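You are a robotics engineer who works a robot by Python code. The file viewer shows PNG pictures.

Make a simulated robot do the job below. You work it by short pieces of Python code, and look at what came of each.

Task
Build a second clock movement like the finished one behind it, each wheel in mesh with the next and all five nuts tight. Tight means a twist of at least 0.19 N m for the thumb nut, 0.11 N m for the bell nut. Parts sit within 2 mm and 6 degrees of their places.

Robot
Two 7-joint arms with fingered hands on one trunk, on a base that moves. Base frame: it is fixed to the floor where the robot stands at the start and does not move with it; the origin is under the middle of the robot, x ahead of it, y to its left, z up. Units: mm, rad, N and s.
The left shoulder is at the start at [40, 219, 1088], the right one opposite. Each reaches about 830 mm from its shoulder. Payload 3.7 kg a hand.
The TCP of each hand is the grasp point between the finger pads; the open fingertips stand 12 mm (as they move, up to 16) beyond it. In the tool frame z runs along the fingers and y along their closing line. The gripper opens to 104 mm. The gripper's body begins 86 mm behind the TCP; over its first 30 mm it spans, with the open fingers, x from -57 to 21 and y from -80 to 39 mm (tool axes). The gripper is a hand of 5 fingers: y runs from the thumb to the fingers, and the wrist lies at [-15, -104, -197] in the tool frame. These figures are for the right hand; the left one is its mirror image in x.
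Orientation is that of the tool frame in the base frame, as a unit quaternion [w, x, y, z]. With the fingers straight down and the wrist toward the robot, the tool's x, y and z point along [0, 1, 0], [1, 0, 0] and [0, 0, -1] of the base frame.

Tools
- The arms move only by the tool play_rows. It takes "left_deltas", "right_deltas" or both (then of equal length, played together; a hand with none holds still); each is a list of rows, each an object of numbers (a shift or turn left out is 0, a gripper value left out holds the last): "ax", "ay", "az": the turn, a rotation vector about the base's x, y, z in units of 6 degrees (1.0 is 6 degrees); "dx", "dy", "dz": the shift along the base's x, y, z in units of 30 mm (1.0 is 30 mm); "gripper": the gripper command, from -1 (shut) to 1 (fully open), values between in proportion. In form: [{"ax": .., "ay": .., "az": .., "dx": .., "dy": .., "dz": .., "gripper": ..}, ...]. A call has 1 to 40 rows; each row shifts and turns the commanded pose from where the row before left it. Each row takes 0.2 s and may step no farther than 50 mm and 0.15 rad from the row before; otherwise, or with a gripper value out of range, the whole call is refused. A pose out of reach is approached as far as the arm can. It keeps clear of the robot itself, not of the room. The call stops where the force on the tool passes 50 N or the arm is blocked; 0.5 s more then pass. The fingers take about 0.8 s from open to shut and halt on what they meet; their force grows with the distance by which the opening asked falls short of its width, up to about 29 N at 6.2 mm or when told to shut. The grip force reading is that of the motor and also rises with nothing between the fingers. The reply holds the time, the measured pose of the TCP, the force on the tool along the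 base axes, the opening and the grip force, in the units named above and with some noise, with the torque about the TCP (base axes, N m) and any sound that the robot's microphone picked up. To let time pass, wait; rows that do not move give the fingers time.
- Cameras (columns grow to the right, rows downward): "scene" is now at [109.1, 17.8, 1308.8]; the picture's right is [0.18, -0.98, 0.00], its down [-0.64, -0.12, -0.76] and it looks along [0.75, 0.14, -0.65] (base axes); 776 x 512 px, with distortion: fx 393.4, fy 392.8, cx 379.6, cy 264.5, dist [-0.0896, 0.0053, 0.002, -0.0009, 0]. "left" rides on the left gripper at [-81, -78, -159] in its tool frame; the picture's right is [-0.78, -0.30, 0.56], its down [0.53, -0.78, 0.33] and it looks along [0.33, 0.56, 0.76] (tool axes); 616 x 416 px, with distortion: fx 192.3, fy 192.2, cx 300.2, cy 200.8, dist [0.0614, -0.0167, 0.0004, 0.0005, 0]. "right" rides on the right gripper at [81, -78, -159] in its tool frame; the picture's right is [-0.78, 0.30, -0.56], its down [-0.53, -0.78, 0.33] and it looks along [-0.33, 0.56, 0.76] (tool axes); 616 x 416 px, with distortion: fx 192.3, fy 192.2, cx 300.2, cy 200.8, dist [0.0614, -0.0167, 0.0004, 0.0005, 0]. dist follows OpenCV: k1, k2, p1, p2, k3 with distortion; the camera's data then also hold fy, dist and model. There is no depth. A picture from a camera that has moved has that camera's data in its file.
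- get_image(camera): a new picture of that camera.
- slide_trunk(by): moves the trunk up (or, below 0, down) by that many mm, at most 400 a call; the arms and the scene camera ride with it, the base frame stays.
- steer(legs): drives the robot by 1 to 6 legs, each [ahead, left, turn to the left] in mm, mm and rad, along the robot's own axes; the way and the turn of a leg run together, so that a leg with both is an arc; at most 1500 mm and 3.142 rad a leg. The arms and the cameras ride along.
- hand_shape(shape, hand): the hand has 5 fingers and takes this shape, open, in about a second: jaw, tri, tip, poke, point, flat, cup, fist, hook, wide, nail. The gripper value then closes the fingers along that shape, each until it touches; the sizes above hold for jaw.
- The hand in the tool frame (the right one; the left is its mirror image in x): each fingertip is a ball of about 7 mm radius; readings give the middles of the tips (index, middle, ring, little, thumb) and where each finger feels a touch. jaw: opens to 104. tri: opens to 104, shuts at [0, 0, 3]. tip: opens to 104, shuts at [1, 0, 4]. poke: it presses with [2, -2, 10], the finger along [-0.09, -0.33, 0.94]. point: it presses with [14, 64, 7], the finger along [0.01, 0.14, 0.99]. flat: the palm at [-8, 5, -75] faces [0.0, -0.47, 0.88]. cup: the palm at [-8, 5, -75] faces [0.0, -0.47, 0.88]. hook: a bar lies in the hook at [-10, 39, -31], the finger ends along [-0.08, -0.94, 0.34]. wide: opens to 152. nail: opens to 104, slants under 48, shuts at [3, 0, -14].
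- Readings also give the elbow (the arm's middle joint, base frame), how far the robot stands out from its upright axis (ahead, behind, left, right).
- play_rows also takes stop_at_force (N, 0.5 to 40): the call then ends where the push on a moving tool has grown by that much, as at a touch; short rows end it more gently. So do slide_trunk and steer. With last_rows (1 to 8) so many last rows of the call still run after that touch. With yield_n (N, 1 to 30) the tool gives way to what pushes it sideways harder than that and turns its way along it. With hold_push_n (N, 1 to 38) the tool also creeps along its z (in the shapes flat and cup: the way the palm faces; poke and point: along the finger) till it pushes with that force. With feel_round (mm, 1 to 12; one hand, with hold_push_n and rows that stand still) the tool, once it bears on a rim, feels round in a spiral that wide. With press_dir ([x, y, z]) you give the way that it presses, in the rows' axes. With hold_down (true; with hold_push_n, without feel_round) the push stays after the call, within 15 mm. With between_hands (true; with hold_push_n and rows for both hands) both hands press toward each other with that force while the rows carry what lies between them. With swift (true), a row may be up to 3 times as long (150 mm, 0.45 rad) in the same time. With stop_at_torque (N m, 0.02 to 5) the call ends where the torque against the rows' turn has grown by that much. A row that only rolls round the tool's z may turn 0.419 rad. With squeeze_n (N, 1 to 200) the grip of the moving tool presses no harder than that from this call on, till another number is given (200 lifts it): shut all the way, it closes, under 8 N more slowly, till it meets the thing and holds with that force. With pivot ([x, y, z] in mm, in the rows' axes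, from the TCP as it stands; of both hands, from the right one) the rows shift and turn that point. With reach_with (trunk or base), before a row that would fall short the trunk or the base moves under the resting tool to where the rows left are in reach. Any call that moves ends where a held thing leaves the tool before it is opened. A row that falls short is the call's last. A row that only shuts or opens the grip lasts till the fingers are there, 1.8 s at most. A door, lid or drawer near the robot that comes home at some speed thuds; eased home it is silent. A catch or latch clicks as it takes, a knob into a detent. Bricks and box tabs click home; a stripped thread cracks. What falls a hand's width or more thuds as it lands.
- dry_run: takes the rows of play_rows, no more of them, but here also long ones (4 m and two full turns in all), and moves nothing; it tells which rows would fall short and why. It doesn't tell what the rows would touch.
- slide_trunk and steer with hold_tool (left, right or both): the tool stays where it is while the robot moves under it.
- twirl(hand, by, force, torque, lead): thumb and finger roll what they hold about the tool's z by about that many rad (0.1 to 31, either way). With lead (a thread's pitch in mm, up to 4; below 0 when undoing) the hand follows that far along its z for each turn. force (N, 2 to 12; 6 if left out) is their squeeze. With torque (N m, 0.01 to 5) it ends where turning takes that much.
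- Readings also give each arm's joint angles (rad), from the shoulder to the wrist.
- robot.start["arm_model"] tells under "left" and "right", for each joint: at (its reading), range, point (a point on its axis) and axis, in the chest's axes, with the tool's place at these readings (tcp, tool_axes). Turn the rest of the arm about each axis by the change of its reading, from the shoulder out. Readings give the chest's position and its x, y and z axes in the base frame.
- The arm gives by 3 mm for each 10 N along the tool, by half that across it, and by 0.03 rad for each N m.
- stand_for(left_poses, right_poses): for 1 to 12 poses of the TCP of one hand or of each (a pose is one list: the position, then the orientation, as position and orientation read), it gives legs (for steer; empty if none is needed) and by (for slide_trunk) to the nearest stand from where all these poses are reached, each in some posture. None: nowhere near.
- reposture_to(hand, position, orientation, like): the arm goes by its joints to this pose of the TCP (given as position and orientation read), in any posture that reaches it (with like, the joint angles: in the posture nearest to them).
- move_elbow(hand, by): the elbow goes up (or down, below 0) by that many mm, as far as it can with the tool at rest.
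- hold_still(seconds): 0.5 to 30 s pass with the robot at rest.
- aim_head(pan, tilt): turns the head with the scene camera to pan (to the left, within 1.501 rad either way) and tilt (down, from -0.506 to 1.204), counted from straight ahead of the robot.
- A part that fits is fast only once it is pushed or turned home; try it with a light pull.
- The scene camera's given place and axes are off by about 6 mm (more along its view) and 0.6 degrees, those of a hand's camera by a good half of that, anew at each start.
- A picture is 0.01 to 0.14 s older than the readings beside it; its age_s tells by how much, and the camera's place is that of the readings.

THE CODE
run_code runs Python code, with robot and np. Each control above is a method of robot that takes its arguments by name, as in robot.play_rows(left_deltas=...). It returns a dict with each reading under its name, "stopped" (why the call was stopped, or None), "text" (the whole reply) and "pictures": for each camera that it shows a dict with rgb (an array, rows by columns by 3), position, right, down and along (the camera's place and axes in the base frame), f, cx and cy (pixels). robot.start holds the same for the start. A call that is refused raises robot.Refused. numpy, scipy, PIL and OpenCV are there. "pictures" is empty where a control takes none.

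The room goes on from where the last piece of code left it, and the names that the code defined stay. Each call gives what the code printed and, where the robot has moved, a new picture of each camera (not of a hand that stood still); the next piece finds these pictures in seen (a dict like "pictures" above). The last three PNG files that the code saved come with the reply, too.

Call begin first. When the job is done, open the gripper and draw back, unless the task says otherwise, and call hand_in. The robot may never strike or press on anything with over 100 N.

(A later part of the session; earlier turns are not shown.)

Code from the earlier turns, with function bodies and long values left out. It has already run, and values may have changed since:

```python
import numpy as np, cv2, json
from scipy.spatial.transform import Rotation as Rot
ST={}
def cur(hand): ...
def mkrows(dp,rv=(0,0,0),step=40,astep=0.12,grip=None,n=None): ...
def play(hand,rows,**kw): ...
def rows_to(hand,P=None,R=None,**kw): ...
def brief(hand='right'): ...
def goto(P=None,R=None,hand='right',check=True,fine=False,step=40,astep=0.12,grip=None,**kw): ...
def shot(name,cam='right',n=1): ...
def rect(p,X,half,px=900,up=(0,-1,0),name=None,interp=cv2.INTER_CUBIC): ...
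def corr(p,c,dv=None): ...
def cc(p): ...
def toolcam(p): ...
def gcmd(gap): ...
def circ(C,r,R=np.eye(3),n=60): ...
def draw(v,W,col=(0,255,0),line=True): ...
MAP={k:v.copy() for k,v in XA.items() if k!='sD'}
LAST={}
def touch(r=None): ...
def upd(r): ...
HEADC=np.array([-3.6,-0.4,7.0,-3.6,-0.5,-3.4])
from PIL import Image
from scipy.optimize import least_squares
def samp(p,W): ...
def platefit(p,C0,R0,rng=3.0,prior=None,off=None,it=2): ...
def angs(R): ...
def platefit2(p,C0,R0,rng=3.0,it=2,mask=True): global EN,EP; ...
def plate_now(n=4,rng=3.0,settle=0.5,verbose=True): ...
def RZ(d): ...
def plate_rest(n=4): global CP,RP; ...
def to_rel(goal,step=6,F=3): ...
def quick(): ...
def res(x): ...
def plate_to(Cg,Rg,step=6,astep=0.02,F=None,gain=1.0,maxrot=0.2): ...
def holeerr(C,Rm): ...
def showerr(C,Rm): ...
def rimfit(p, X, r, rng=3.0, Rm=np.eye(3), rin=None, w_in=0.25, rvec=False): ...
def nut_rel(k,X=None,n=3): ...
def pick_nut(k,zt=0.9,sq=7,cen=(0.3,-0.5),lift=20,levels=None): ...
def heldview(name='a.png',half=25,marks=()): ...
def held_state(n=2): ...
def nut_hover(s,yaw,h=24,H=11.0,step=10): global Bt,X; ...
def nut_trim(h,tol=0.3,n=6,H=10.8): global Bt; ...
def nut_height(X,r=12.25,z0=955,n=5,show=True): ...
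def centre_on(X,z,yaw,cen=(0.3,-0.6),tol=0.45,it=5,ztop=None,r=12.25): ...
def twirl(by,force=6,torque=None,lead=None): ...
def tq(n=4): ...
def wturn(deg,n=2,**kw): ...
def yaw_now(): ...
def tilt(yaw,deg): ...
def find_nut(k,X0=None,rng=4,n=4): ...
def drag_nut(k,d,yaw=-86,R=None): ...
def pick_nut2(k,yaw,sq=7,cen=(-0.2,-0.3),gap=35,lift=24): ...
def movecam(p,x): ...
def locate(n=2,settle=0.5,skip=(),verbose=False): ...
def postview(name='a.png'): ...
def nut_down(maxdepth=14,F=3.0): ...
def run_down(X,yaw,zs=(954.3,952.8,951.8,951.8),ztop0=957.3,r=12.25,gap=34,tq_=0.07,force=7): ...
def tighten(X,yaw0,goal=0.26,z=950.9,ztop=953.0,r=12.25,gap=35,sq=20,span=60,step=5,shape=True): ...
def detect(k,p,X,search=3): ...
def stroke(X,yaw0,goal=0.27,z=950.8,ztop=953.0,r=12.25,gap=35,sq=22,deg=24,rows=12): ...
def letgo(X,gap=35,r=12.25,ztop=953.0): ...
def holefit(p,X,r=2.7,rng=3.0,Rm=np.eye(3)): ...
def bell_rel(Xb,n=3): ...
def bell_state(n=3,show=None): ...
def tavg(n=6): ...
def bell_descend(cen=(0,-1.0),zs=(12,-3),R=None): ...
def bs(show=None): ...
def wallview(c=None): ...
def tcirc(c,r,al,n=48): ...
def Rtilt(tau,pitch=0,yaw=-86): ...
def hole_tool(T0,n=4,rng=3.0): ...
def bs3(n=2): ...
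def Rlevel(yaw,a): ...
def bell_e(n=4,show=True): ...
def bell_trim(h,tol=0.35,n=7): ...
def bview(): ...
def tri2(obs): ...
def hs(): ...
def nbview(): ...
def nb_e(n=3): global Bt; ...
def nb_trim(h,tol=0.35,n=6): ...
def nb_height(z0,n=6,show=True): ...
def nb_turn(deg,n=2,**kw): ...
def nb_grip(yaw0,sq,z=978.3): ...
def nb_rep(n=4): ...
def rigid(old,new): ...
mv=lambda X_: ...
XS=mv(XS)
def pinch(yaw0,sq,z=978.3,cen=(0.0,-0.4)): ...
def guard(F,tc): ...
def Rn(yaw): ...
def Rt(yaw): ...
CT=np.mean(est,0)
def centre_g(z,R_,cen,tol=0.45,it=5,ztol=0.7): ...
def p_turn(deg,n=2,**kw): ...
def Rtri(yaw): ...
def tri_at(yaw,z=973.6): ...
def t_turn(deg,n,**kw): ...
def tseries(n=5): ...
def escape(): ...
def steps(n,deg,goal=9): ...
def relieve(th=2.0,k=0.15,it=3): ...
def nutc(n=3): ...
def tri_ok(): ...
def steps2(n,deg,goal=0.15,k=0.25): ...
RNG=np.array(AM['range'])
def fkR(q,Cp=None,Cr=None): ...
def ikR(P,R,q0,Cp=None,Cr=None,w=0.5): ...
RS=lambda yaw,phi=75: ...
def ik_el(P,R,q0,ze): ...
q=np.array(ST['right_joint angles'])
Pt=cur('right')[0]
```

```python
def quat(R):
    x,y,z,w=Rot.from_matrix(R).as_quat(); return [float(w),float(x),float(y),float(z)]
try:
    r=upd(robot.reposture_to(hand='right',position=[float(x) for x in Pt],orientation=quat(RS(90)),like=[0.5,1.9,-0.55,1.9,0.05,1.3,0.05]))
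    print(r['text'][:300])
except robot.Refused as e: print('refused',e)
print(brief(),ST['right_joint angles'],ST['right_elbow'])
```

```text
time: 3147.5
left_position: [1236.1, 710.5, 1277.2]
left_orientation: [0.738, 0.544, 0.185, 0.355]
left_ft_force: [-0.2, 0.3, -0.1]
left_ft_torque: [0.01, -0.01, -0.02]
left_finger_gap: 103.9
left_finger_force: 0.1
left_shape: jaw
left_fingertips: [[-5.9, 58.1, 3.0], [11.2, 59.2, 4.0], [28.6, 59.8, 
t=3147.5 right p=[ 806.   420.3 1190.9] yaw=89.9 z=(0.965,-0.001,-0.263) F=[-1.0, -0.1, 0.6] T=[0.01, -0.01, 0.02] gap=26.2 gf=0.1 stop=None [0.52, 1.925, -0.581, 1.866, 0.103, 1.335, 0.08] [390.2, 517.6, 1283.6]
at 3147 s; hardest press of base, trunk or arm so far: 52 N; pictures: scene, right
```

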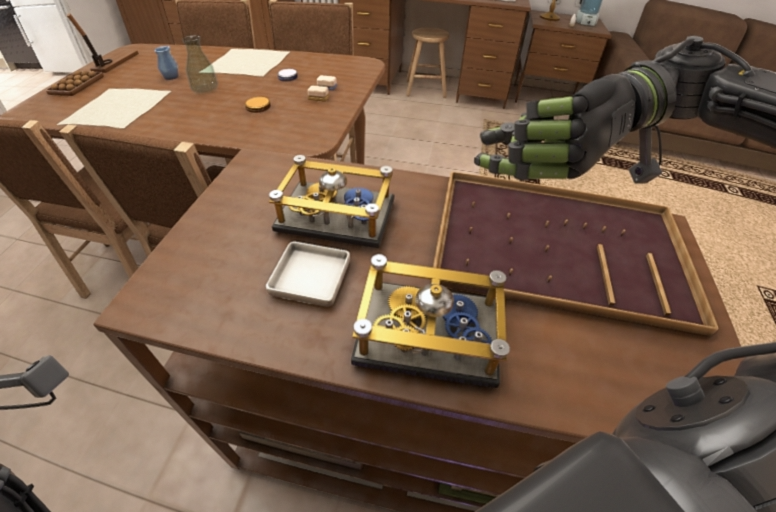

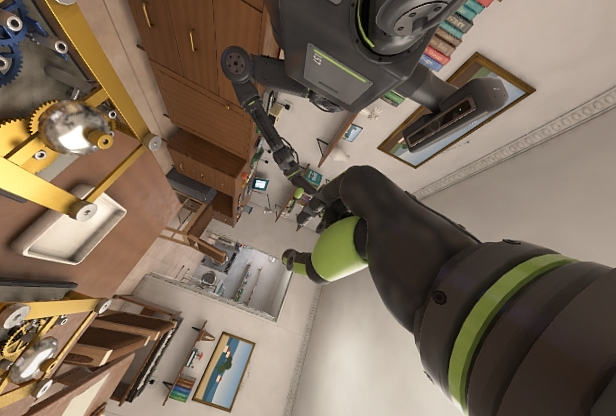

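```python
for z in (1150,1110,1080,1055):
    assert goto([828,439,z],RS(92),step=20,astep=0.05,stop_at_force=8)
    print(brief(),ST['right_joint angles'],ST['right_elbow'])
    assert ST['right_elbow'][2]>1060
play('right',mkrows([0,0,0],n=4,grip=gcmd(14)))
F_=[]
for i in range(3):
    upd(robot.hold_still(seconds=0.5)); F_.append(ST['right_fingertips'])
print(ST['right_finger_gap'],np.mean(F_,0).round(1))
p=cc(shot('sideA','right',6)); s=corr(shot('sideAs','scene',6),np.zeros(6),HEADC)
Pn=cur('right')[0]
v=rect(p,Pn+[-15,0,0],50,800,up=(0,0,1)); w=rect(s,Pn+[-15,0,0],50,800,up=(0,0,1))
Image.fromarray(np.hstack([v['rgb'],w['rgb']])).save('a.png')
```

```text
t=3149.9 right p=[ 826.3  440.5 1149.7] yaw=92.0 z=(0.966,0.033,-0.258) F=[-0.3, 0.3, -0.7] T=[-0.02, 0.01, 0.02] gap=26.2 gf=0.0 stop=None [0.468, 1.855, -0.599, 1.946, 0.051, 1.243, 0.003] [394.8, 504.6, 1267.0]
t=3151.9 right p=[ 829.3  438.  1109.4] yaw=92.0 z=(0.966,0.035,-0.255) F=[1.1, -0.4, -0.6] T=[0.02, 0.01, -0.01] gap=26.2 gf=0.0 stop=None [0.414, 1.799, -0.641, 1.936, 0.01, 1.21, -0.07] [403.0, 492.8, 1249.0]
t=3153.4 right p=[ 826.7  437.8 1081.5] yaw=92.0 z=(0.966,0.035,-0.258) F=[0.1, 0.2, 0.6] T=[0.03, 0.03, 0.02] gap=26.2 gf=0.0 stop=None [0.379, 1.772, -0.688, 1.929, -0.007, 1.194, -0.143] [407.0, 489.3, 1242.4]
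t=3154.9 right p=[ 828.4  439.4 1053.6] yaw=92.0 z=(0.966,0.035,-0.258) F=[0.4, -0.5, -0.2] T=[0.03, -0.01, 0.0] gap=26.2 gf=0.1 stop=None [0.342, 1.728, -0.71, 1.915, -0.037, 1.175, -0.192] [405.1, 484.6, 1228.9]
11.5 [[  0.   13.7   3.9]
 [ -8.8  -3.8 -46.4]
 [-24.5  -6.9 -56.6]
 [-35.4  -7.6 -62. ]
 [  0.  -15.    2.9]]
at 3158 s; hardest press of base, trunk or arm so far: 52 N; pictures: scene, right, a.png
```

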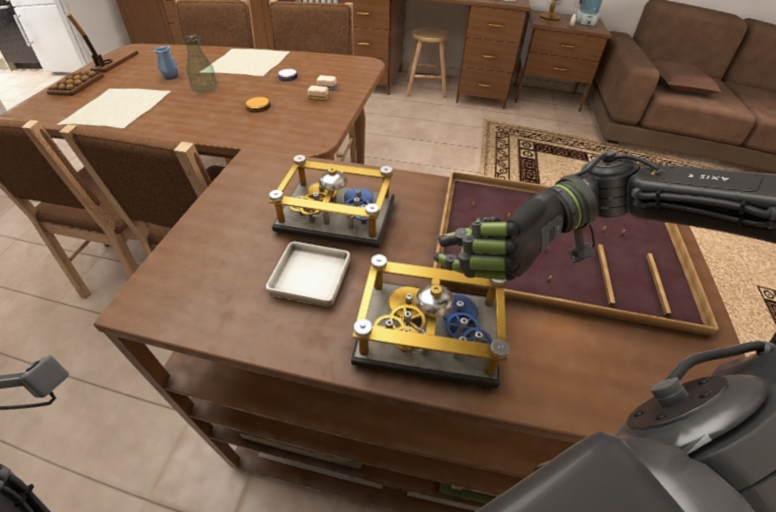

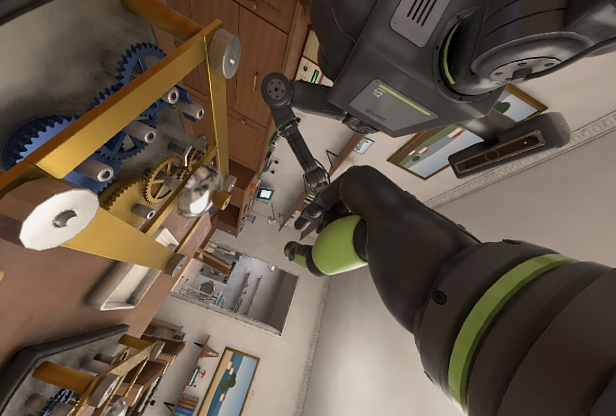

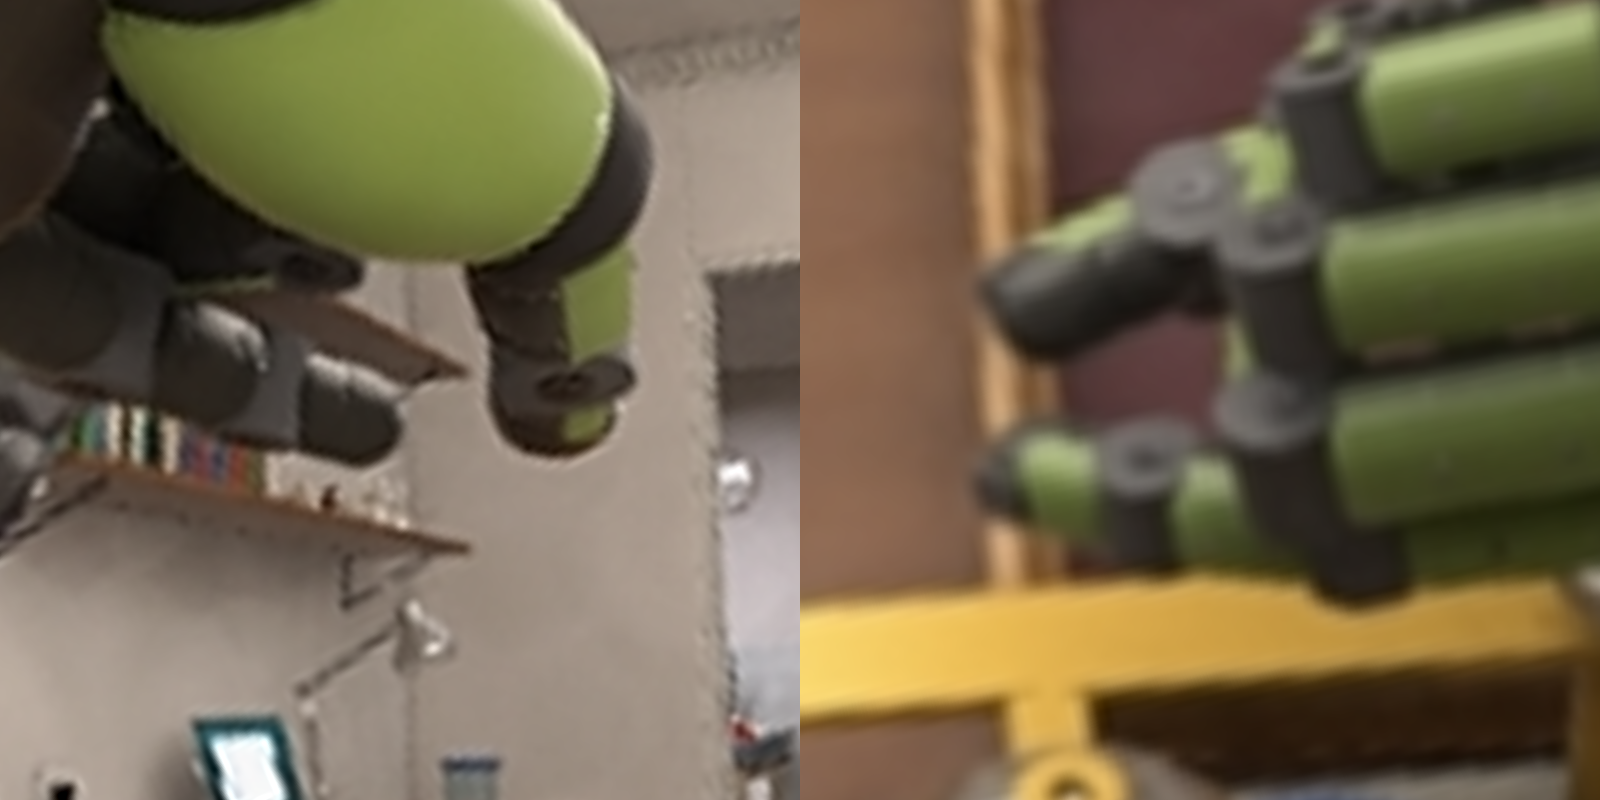

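```python
play('right',mkrows([0,0,0],n=4,grip=gcmd(26)))
try:
    locate(n=6,verbose=True); print(LAST['P']-cur('right')[0],list(LAST['ob']),np.degrees(Rot.from_matrix(LAST['R']@cur('right')[1].T).as_rotvec()))
    p=LAST['p']
except Exception as e:
    print('ERR',e); p=cc(shot('sideA','right',6))
v=rect(p,XS-[0,0,25],(170,100),1500,up=(0,0,1))
for k in MAP: draw(v,circ(MAP[k],12.25 if k[0]=='r' else 4))
draw(v,circ(np.r_[XS[:2],979.3],7)); draw(v,circ(np.r_[XS[:2],966],7))
Image.fromarray(v['rgb']).save('a.png')
```

```text
loc [ 831.6  441.5 1057.2] read [ 828.5  439.4 1053.9] cam [ 829.3  441.9 1056.5] n 2 rms 0.02
loc2 [ 832.2  441.8 1056.9] ['a_B2', 'a_B3', 'a_FLY', 'r_C', 'r_D'] 0.57
[3.7 2.4 3. ] ['a_B2', 'a_B3', 'a_FLY', 'r_C', 'r_D'] [-0.1  0.2  0.1]
at 3160 s; hardest press of base, trunk or arm so far: 52 N; pictures: scene, right, a.png
```

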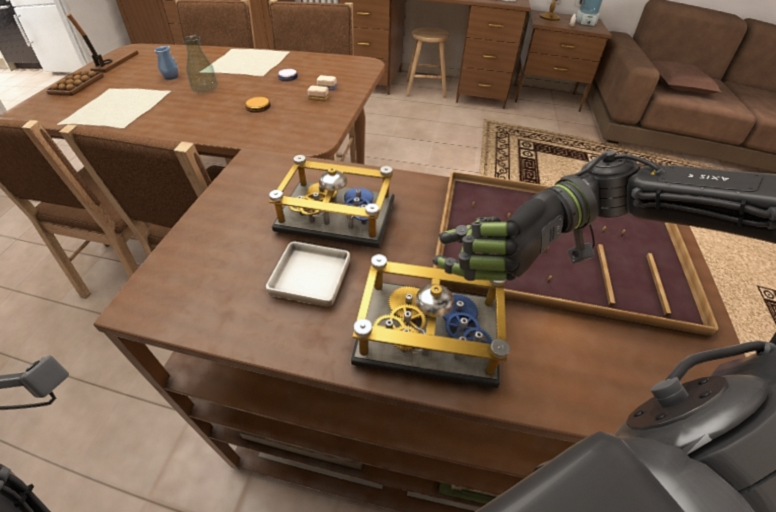

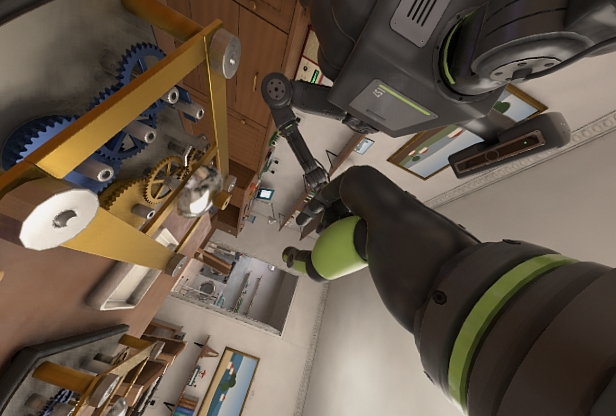

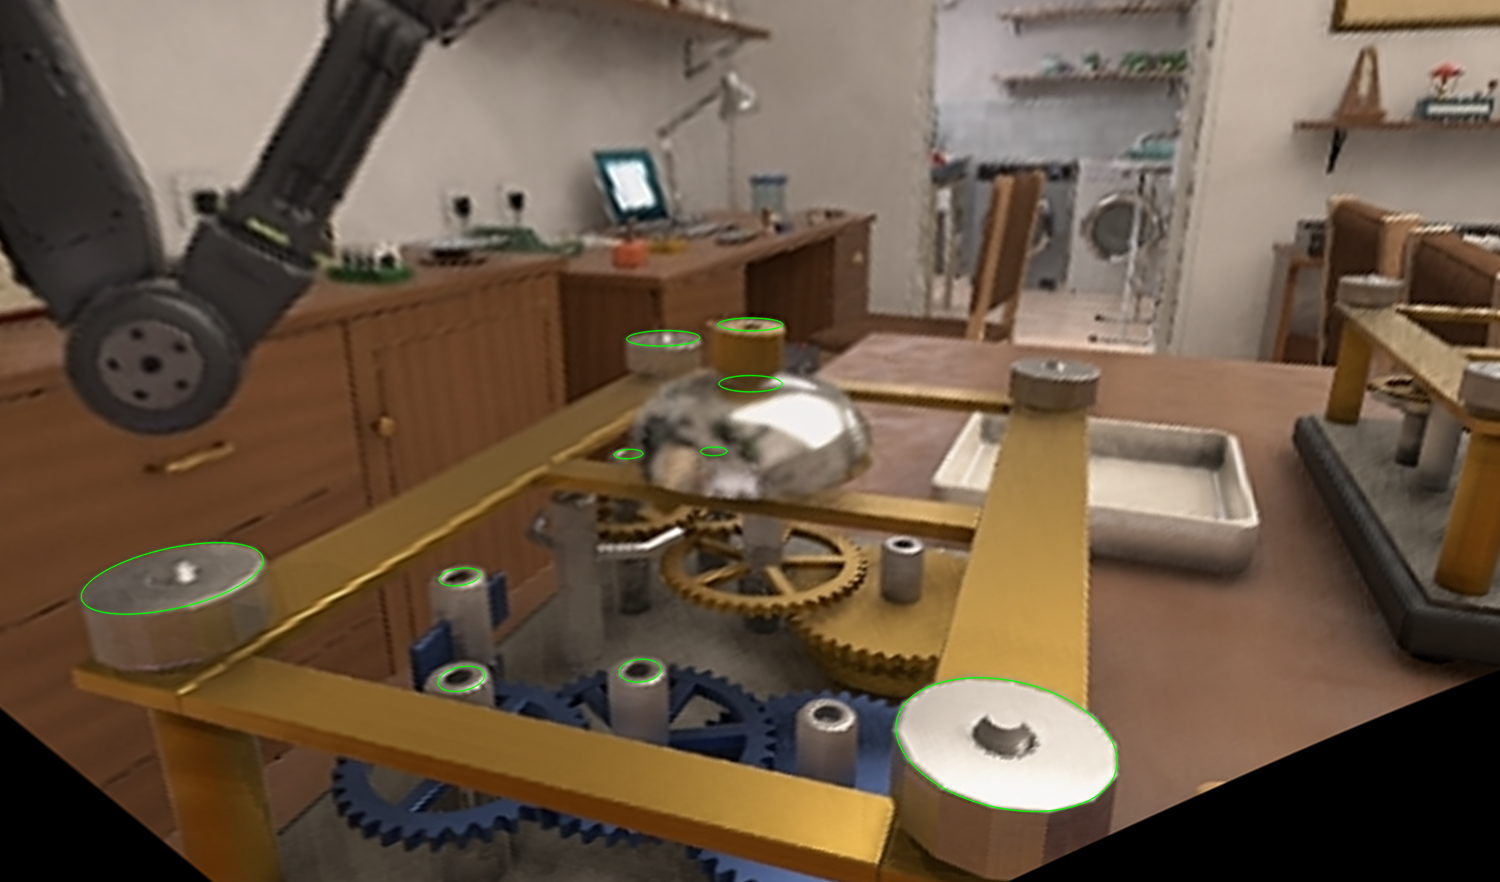

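```python
OFF=np.array([3.7,2.4,3.0]); CB=np.array([0,-0.6,3.4])
def side_goal(z,yaw,dz_tool=0.0):
    R_=RS(yaw); h=R_[:,2].copy(); h[2]=0; h/=np.linalg.norm(h)
    return np.r_[XS[:2],z]+h*dz_tool-R_@CB-OFF,R_
for z in (1025,998):
    P_,R_=side_goal(z,98)
    assert goto(P_,R_,step=8,astep=0.04,stop_at_force=4)
    print(brief(),ST['right_elbow'])
def side_view(n=6,name='a.png',wide=True):
    p=cc(shot('sv','right',n)); s=corr(shot('svs','scene',n),np.zeros(6),HEADC)
    P,R=cur('right'); p=dict(p); p['position']=np.array(p['position'])+OFF
    v=rect(p,XS-[0,0,5],(50,40),900,up=(0,0,1)); w=rect(s,XS-[0,0,5],(40,40),720,up=(0,0,1))
    for u in (v,w):
        draw(u,circ(np.r_[XS[:2],979.3],7))
    draw(v,circ(np.r_[XS[:2],967.5],7))
    Image.fromarray(np.hstack([v['rgb'],w['rgb']])).save(name)
    if wide:
        u=rect(p,XS-[0,0,25],(190,90),1500,up=(0,0,1))
        for k in MAP:
            if k[0]=='r': draw(u,circ(MAP[k],12.25))
        draw(u,circ(np.r_[XS[:2],979.3],7)); Image.fromarray(u['rgb']).save('b.png')
    return p,s,v,w
p,s,v,w=side_view()
print(p['position'],cur('right')[0]+OFF+cur('right')[1]@CT)
```

```text
t=3161.3 right p=[ 824.5  440.8 1024.2] yaw=98.1 z=(0.957,0.134,-0.259) F=[0.4, -0.1, 0.6] T=[0.0, 0.0, 0.0] gap=22.4 gf=0.0 stop=None [416.5, 469.7, 1192.1]
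t=3162.7 right p=[822.8 437.7 993.7] yaw=98.0 z=(0.956,0.135,-0.261) F=[-0.3, 0.2, -1.3] T=[-0.05, 0.0, -0.02] gap=22.4 gf=0.0 stop=None [421.1, 470.8, 1172.6]
[658.8 335.1 960.8] [657.3 332.7 958.5]
at 3163 s; hardest press of base, trunk or arm so far: 52 N; pictures: scene, right, a.png, b.png
```

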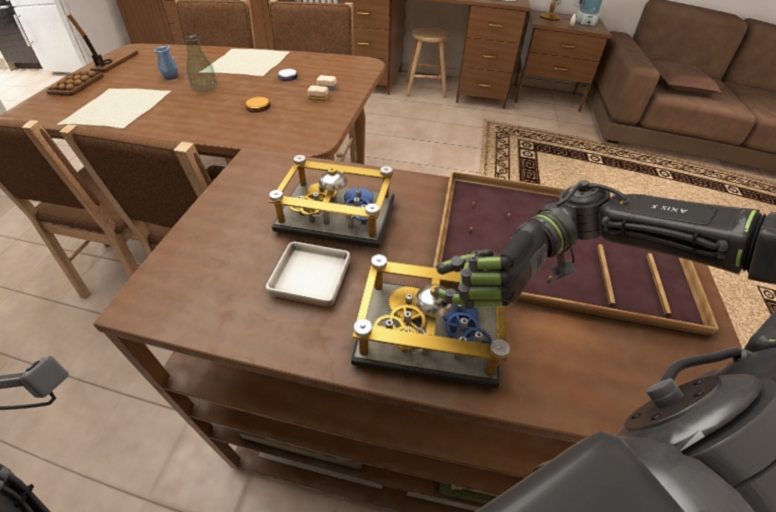

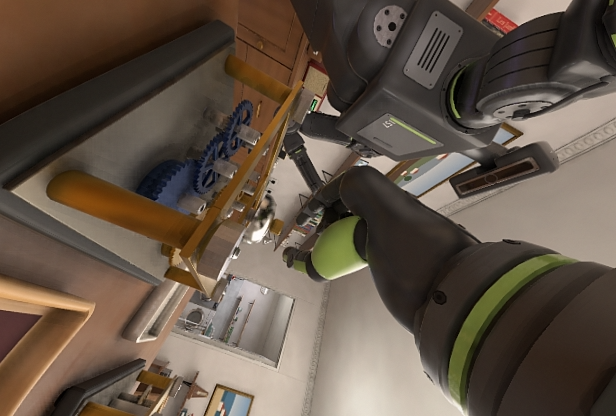

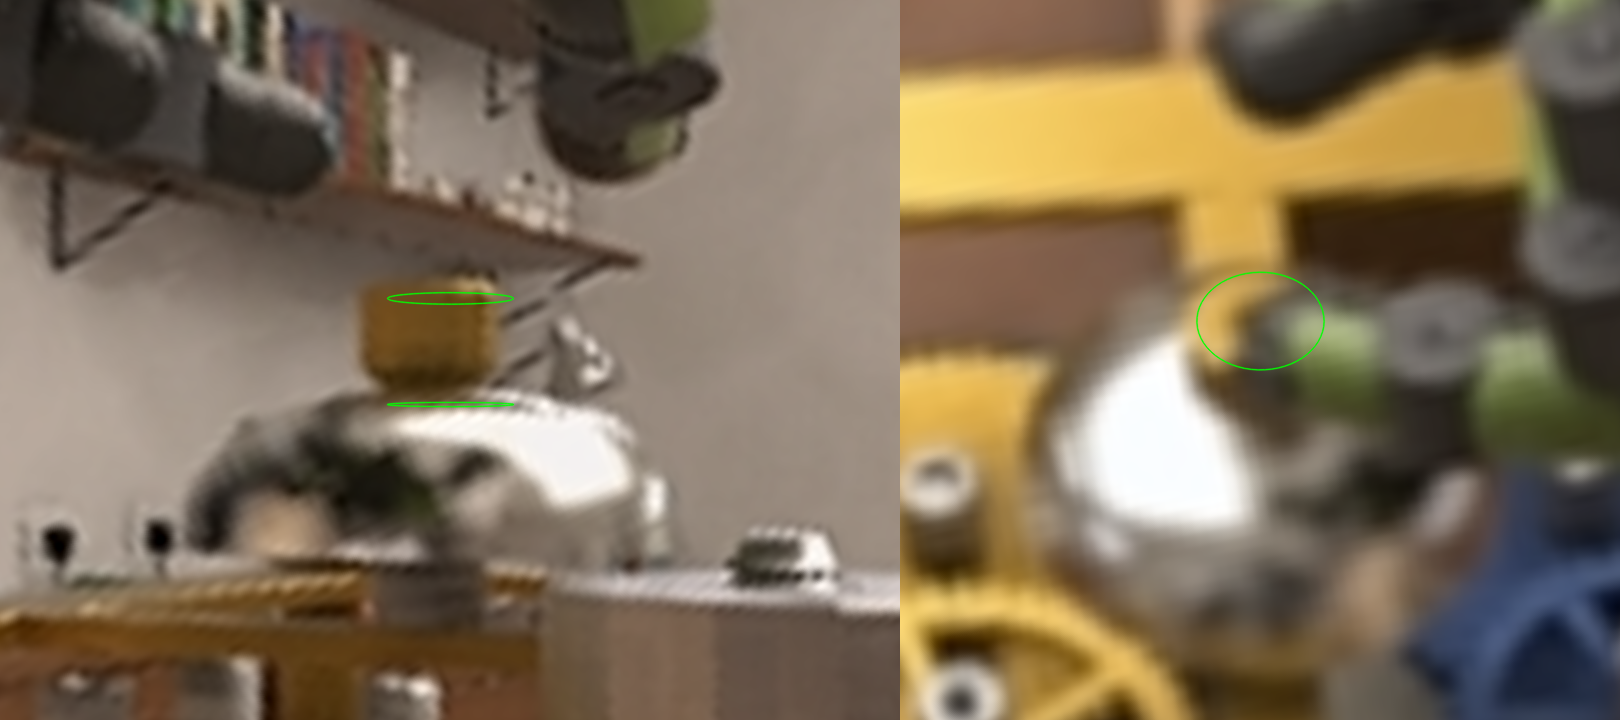

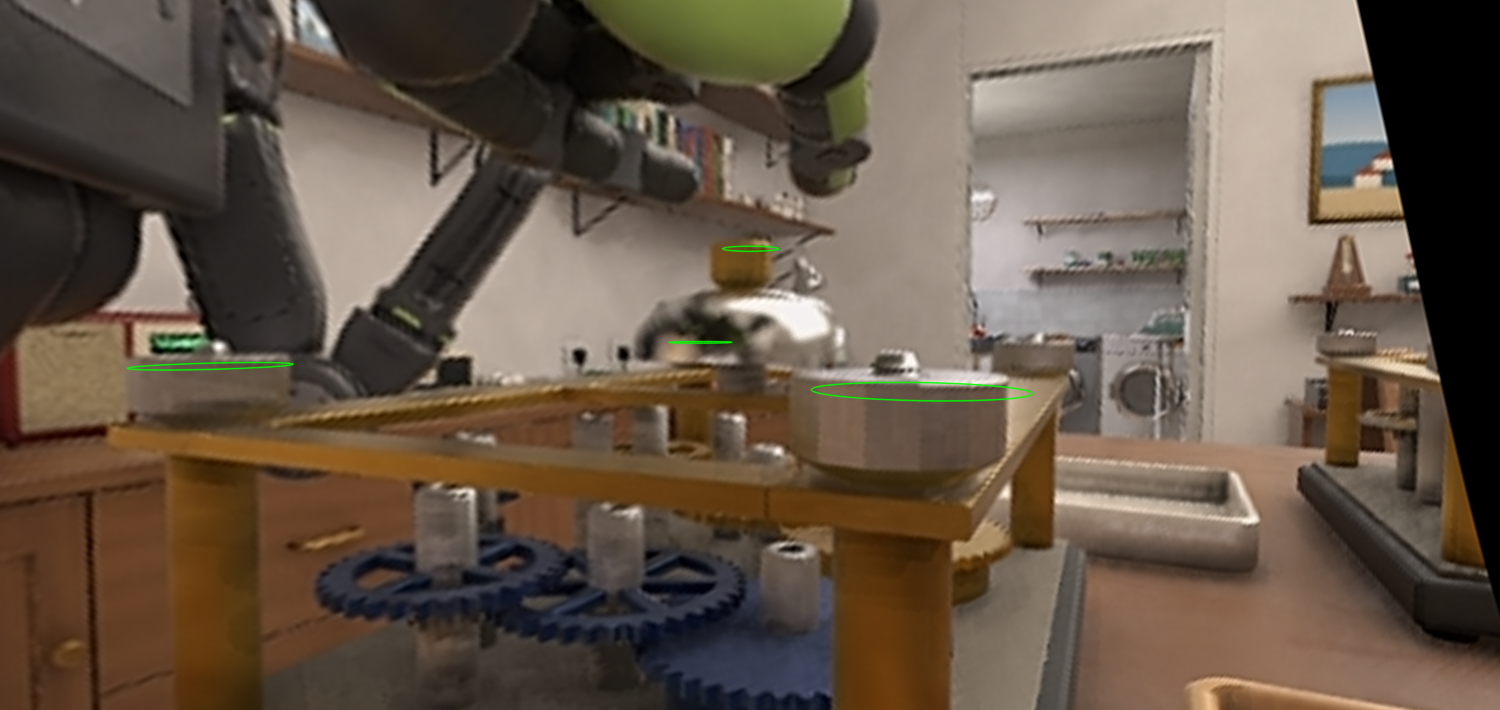

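```python
OFFC=np.array([2.9,-0.1,0.4])
def side_pose(n=4):
    p0=cc(shot('sv','right',n)); tc=toolcam(p0)
    Rct=np.c_[tc['right'],tc['down'],tc['along']]
    p=dict(p0); p['position']=np.array(p0['position'])+OFFC
    R=np.c_[p['right'],p['down'],p['along']]@Rct.T
    return p['position']-R@tc['position'],R,p
def side_view(n=6,wide=True):
    P,R,p=side_pose(n); s=corr(shot('svs','scene',n),np.zeros(6),HEADC)
    v=rect(p,XS-[0,0,5],(40,32),900,up=(0,0,1)); w=rect(s,XS-[0,0,5],(40,40),720,up=(0,0,1))
    for u in (v,w): draw(u,circ(np.r_[XS[:2],979.3],7.6))
    draw(v,circ(np.r_[XS[:2],970.8],7.6))
    ft=np.array(ST['right_fingertips'])
    for u in (v,w):
        for j,rr in ((0,7),(4,8)):
            c=P+R@ft[j]; a=np.linspace(0,2*np.pi,40)
            draw(u,c+rr*(np.cos(a)[:,None]*u['right']+np.sin(a)[:,None]*u['down']))
    Image.fromarray(np.hstack([v['rgb'],w['rgb']])).save('a.png')
    if wide:
        u=rect(p,XS-[0,0,25],(190,70),1700,up=(0,0,1))
        for k in MAP:
            if k[0]=='r': draw(u,circ(MAP[k],12.25)); 
            else: draw(u,circ(MAP[k],4))
        draw(u,circ(np.r_[XS[:2],979.3],7.6)); Image.fromarray(u['rgb']).save('b.png')
    c=P+R@((ft[0]+ft[4])/2); print('true TCP',P.round(1),'ball mid',c.round(1),'idx',(P+R@ft[0]).round(1),'thb',(P+R@ft[4]).round(1))
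    return P,R,p
P,R,p=side_view(8)
```

```text
true TCP [827.  440.2 996.4] ball mid [830.1 440.1 995.6] idx [828.  459.5 994.9] thb [832.2 420.7 996.4]
at 3163 s; hardest press of base, trunk or arm so far: 52 N; pictures: a.png, b.png
```

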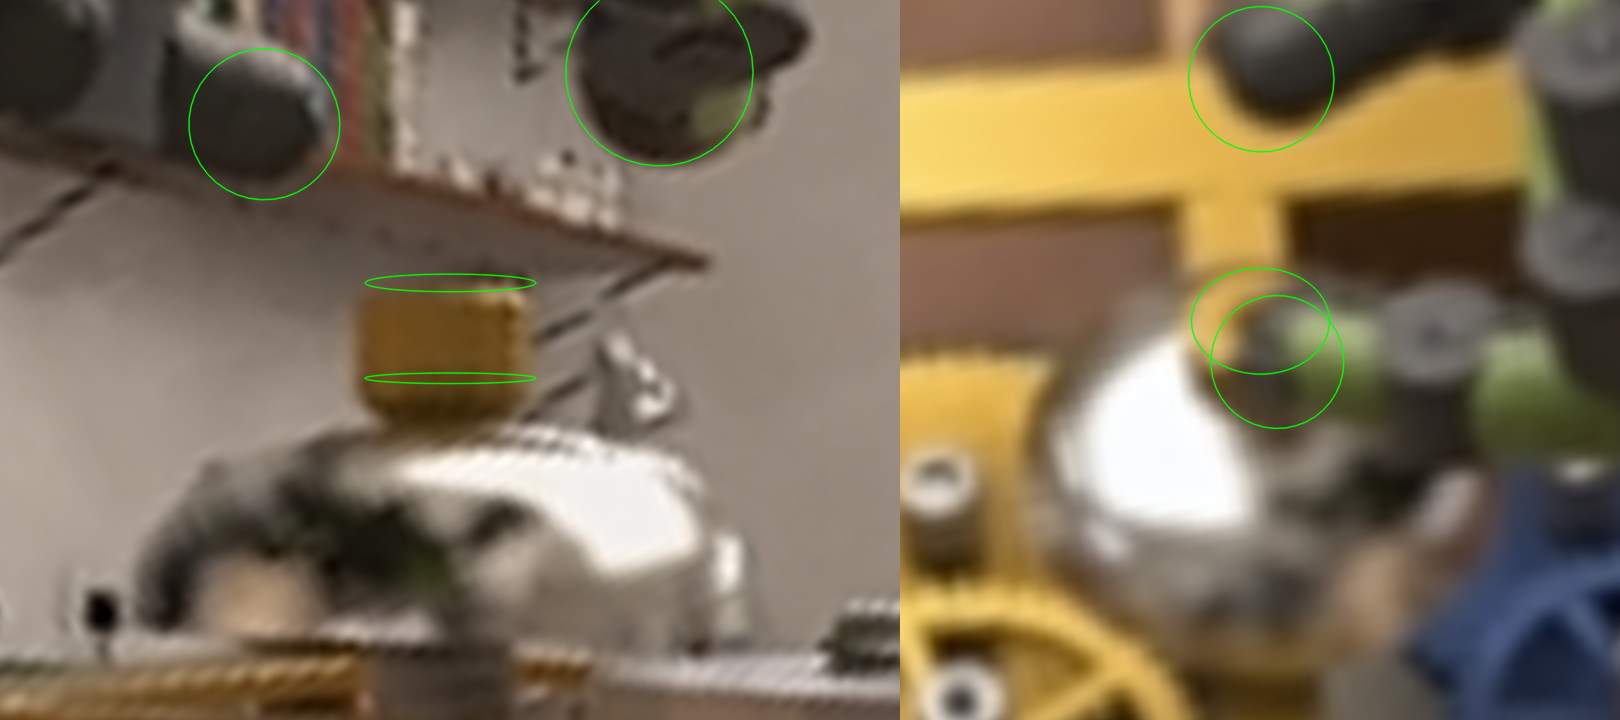

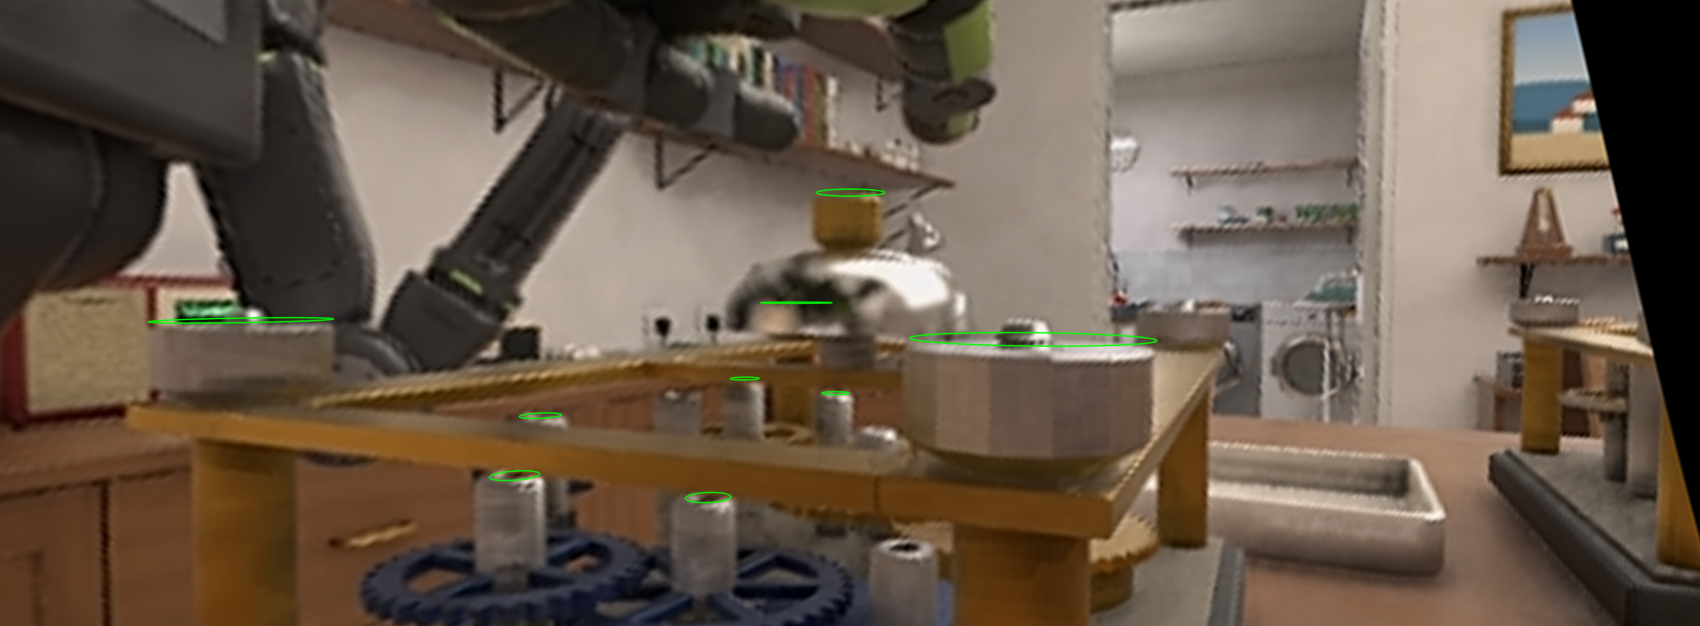

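```python
OFFC=OFFC+np.array([0.25,-0.43,1.0])
def side_centre(z,yaw,dzt=0.0,tol=0.5,it=5,n=4):
    R_=RS(yaw); h=R_[:,2].copy(); h[2]=0; h/=np.linalg.norm(h)
    for i in range(it):
        P,R,p=side_pose(n)
        e=np.r_[XS[:2],z]+h*dzt-(P+R@CB); rv=Rot.from_matrix(R_@R.T).as_rotvec()
        print('   centre',e.round(2).tolist(),np.degrees(rv).round(1).tolist())
        assert np.linalg.norm(e[:2])<8
        if np.abs(e).max()<tol and np.linalg.norm(rv)<0.015: return True
        play('right',mkrows(e*(1 if np.linalg.norm(e)>3 else 0.8),rv if np.linalg.norm(rv)>0.01 else (0,0,0),step=4,astep=0.04),stop_at_force=3)
        if ST['stopped']: print(brief(),touch()); return False
    return False
print(side_centre(985,98,tol=0.9,it=3)); print(side_centre(975,98)); print(brief(),ST['right_elbow'],touch())
P,R,p=side_view(8)
```

```text
centre [0.38, 1.38, -11.51] [-0.2, -0.2, -0.1]
   centre [-0.53, 0.85, -0.85] [-0.2, -0.2, -0.0]
True
   centre [-0.53, 0.85, -10.85] [-0.2, -0.2, -0.0]
   centre [0.36, -0.14, -0.1] [-0.1, -0.2, -0.1]
True
t=3164.7 right p=[823.  440.  972.6] yaw=97.9 z=(0.956,0.134,-0.261) F=[0.0, -0.1, 0.2] T=[0.0, 0.0, 0.02] gap=22.4 gf=0.1 stop=None [423.7, 467.6, 1162.7] None
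true TCP [827.3 441.3 976. ] ball mid [830.4 441.2 975.2] idx [828.3 460.6 974.4] thb [832.5 421.8 976. ]
at 3165 s; hardest press of base, trunk or arm so far: 52 N; pictures: scene, right, a.png, b.png
```

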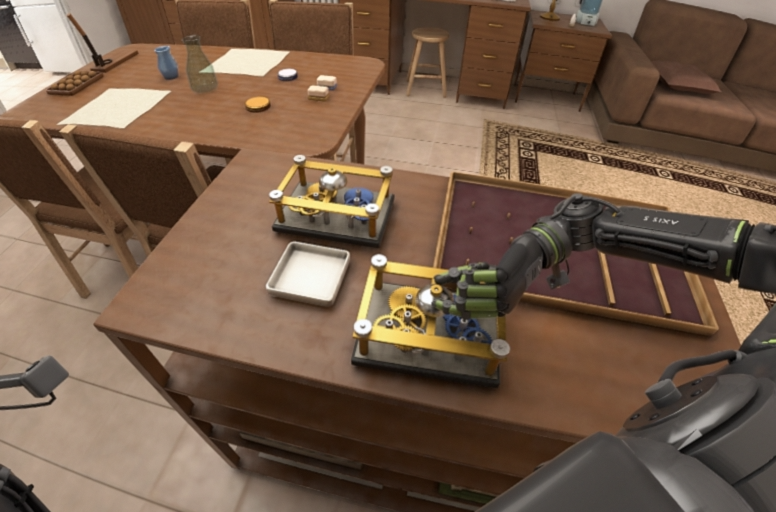

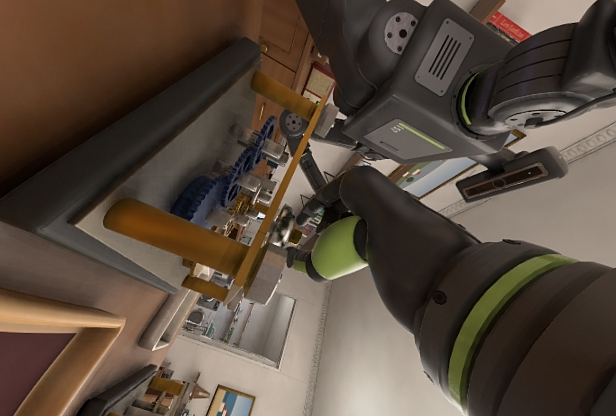

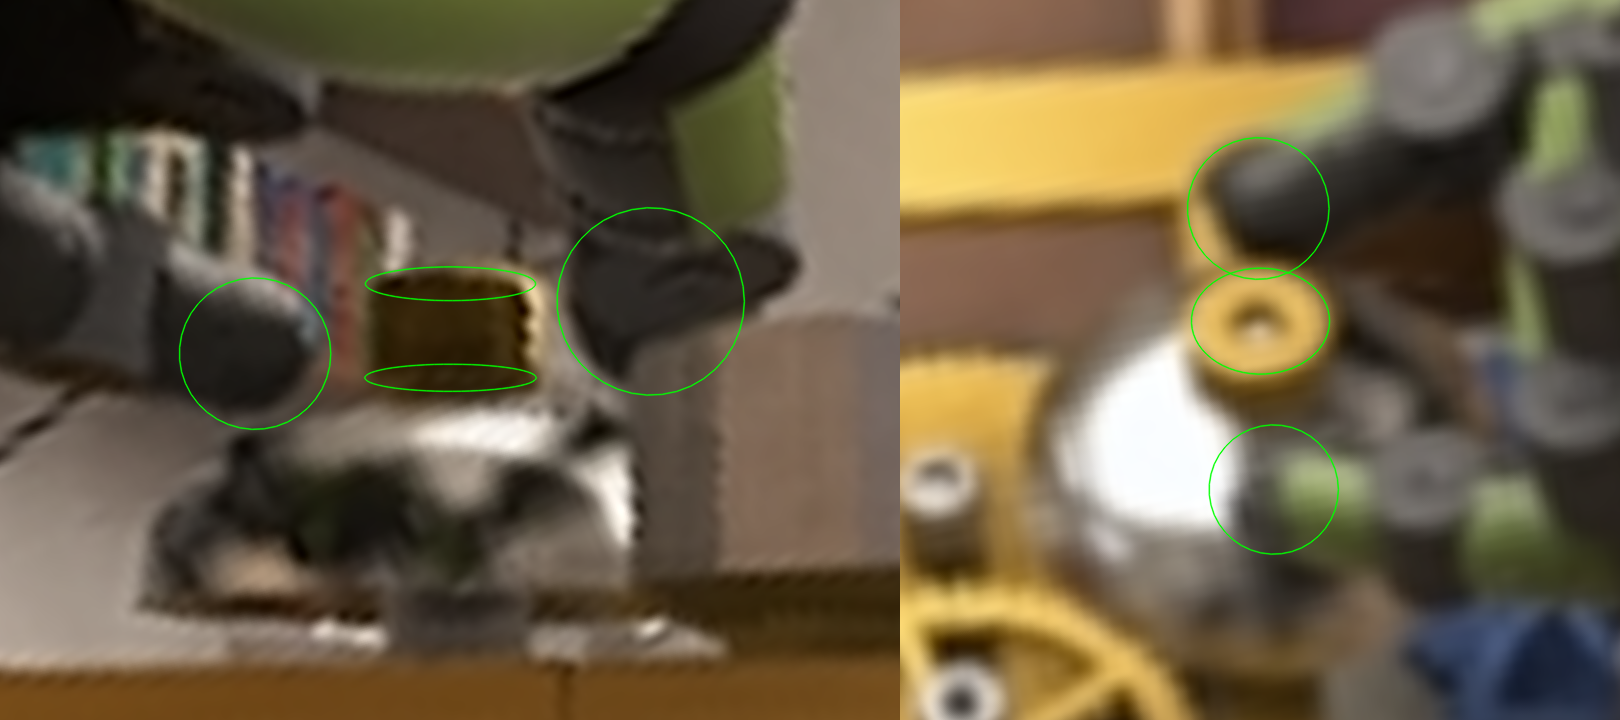

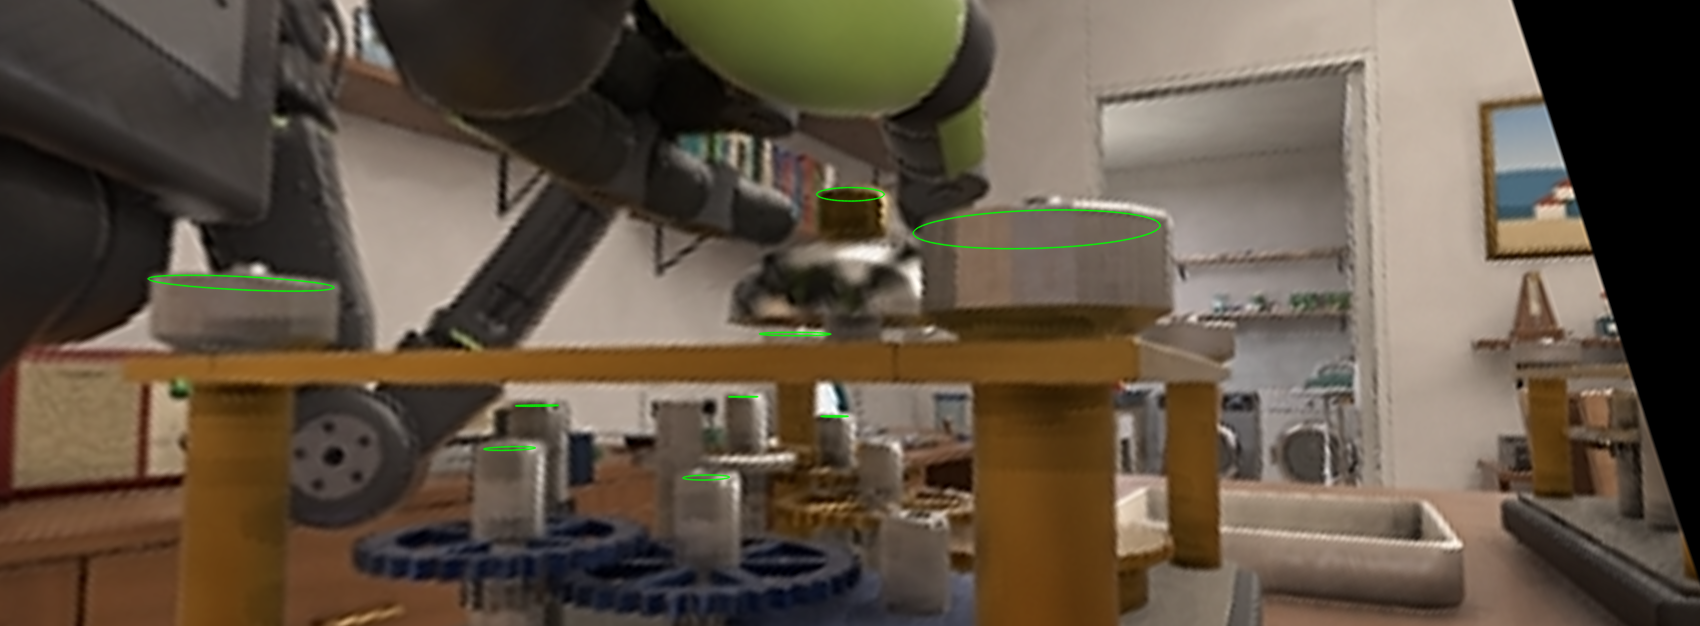

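```python
def side_touch(n=6):
    F_=[];Tc=[];Fo=[];To=[]
    for i in range(n):
        upd(robot.hold_still(seconds=0.5)); F_.append(ST['right_fingertips']); Fo.append(ST['right_mean force']); To.append(ST['right_ft_torque'][2])
        t=touch() or [None]*5
        Tc.append([x if x else [np.nan]*3 for x in t])
    F_=np.mean(F_,0); Tc=np.array(Tc,float); R_=cur('right')[1]
    h=R_[:,2].copy(); h[2]=0; h/=np.linalg.norm(h); B=np.array([h,np.cross([0,0,1],h),[0,0,1]])@R_   # ahead, left, up
    print('  gap',ST['right_finger_gap'],'gf',ST['right_finger_force'],'F(ahead,left,up)',np.round(B@R_.T@np.mean(Fo,0),1).tolist(),'Tz %.3f'%np.mean(To),To)
    for j,nm in ((0,'idx'),(4,'thb')):
        if np.isfinite(Tc[:,j,0]).any():
            d=B@(np.nanmean(Tc[:,j],0)-F_[j]); print('    ',nm,'c',np.round(B@F_[j],1).tolist(),'touch',np.round(B@np.nanmean(Tc[:,j],0),1).tolist(),'d',np.round(d,1).tolist(),'n',np.isfinite(Tc[:,j,0]).sum())
        else: print('    ',nm,'c',np.round(B@F_[j],1).tolist(),'-')
R_=cur('right')[1]; h=R_[:,2].copy(); h[2]=0; h/=np.linalg.norm(h)
play('right',mkrows(h*1.0+[0,0,-0.5],n=1))
play('right',mkrows([0,0,0],n=4,grip=gcmd(13)),squeeze_n=8)
side_touch(8)
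P,R,p=side_view(6,wide=False)
```

```text
gap 14.9 gf 8.1 F(ahead,left,up) [-1.0, 0.0, 0.0] Tz 0.014 [0.0, 0.03, 0.03, 0.02, -0.01, 0.03, 0.03, -0.02]
     idx c [2.7, 12.2, -1.2] touch [5.0, 8.1, -1.3] d [2.3, -4.1, -0.1] n 8
     thb c [1.2, -12.6, -0.4] touch [3.8, -8.3, -1.2] d [2.5, 4.3, -0.8] n 8
true TCP [826.8 441.7 975.8] ball mid [828.7 441.7 975. ] idx [827.7 454.1 974.5] thb [829.8 429.4 975.4]
at 3171 s; hardest press of base, trunk or arm so far: 52 N; pictures: scene, right, a.png
```

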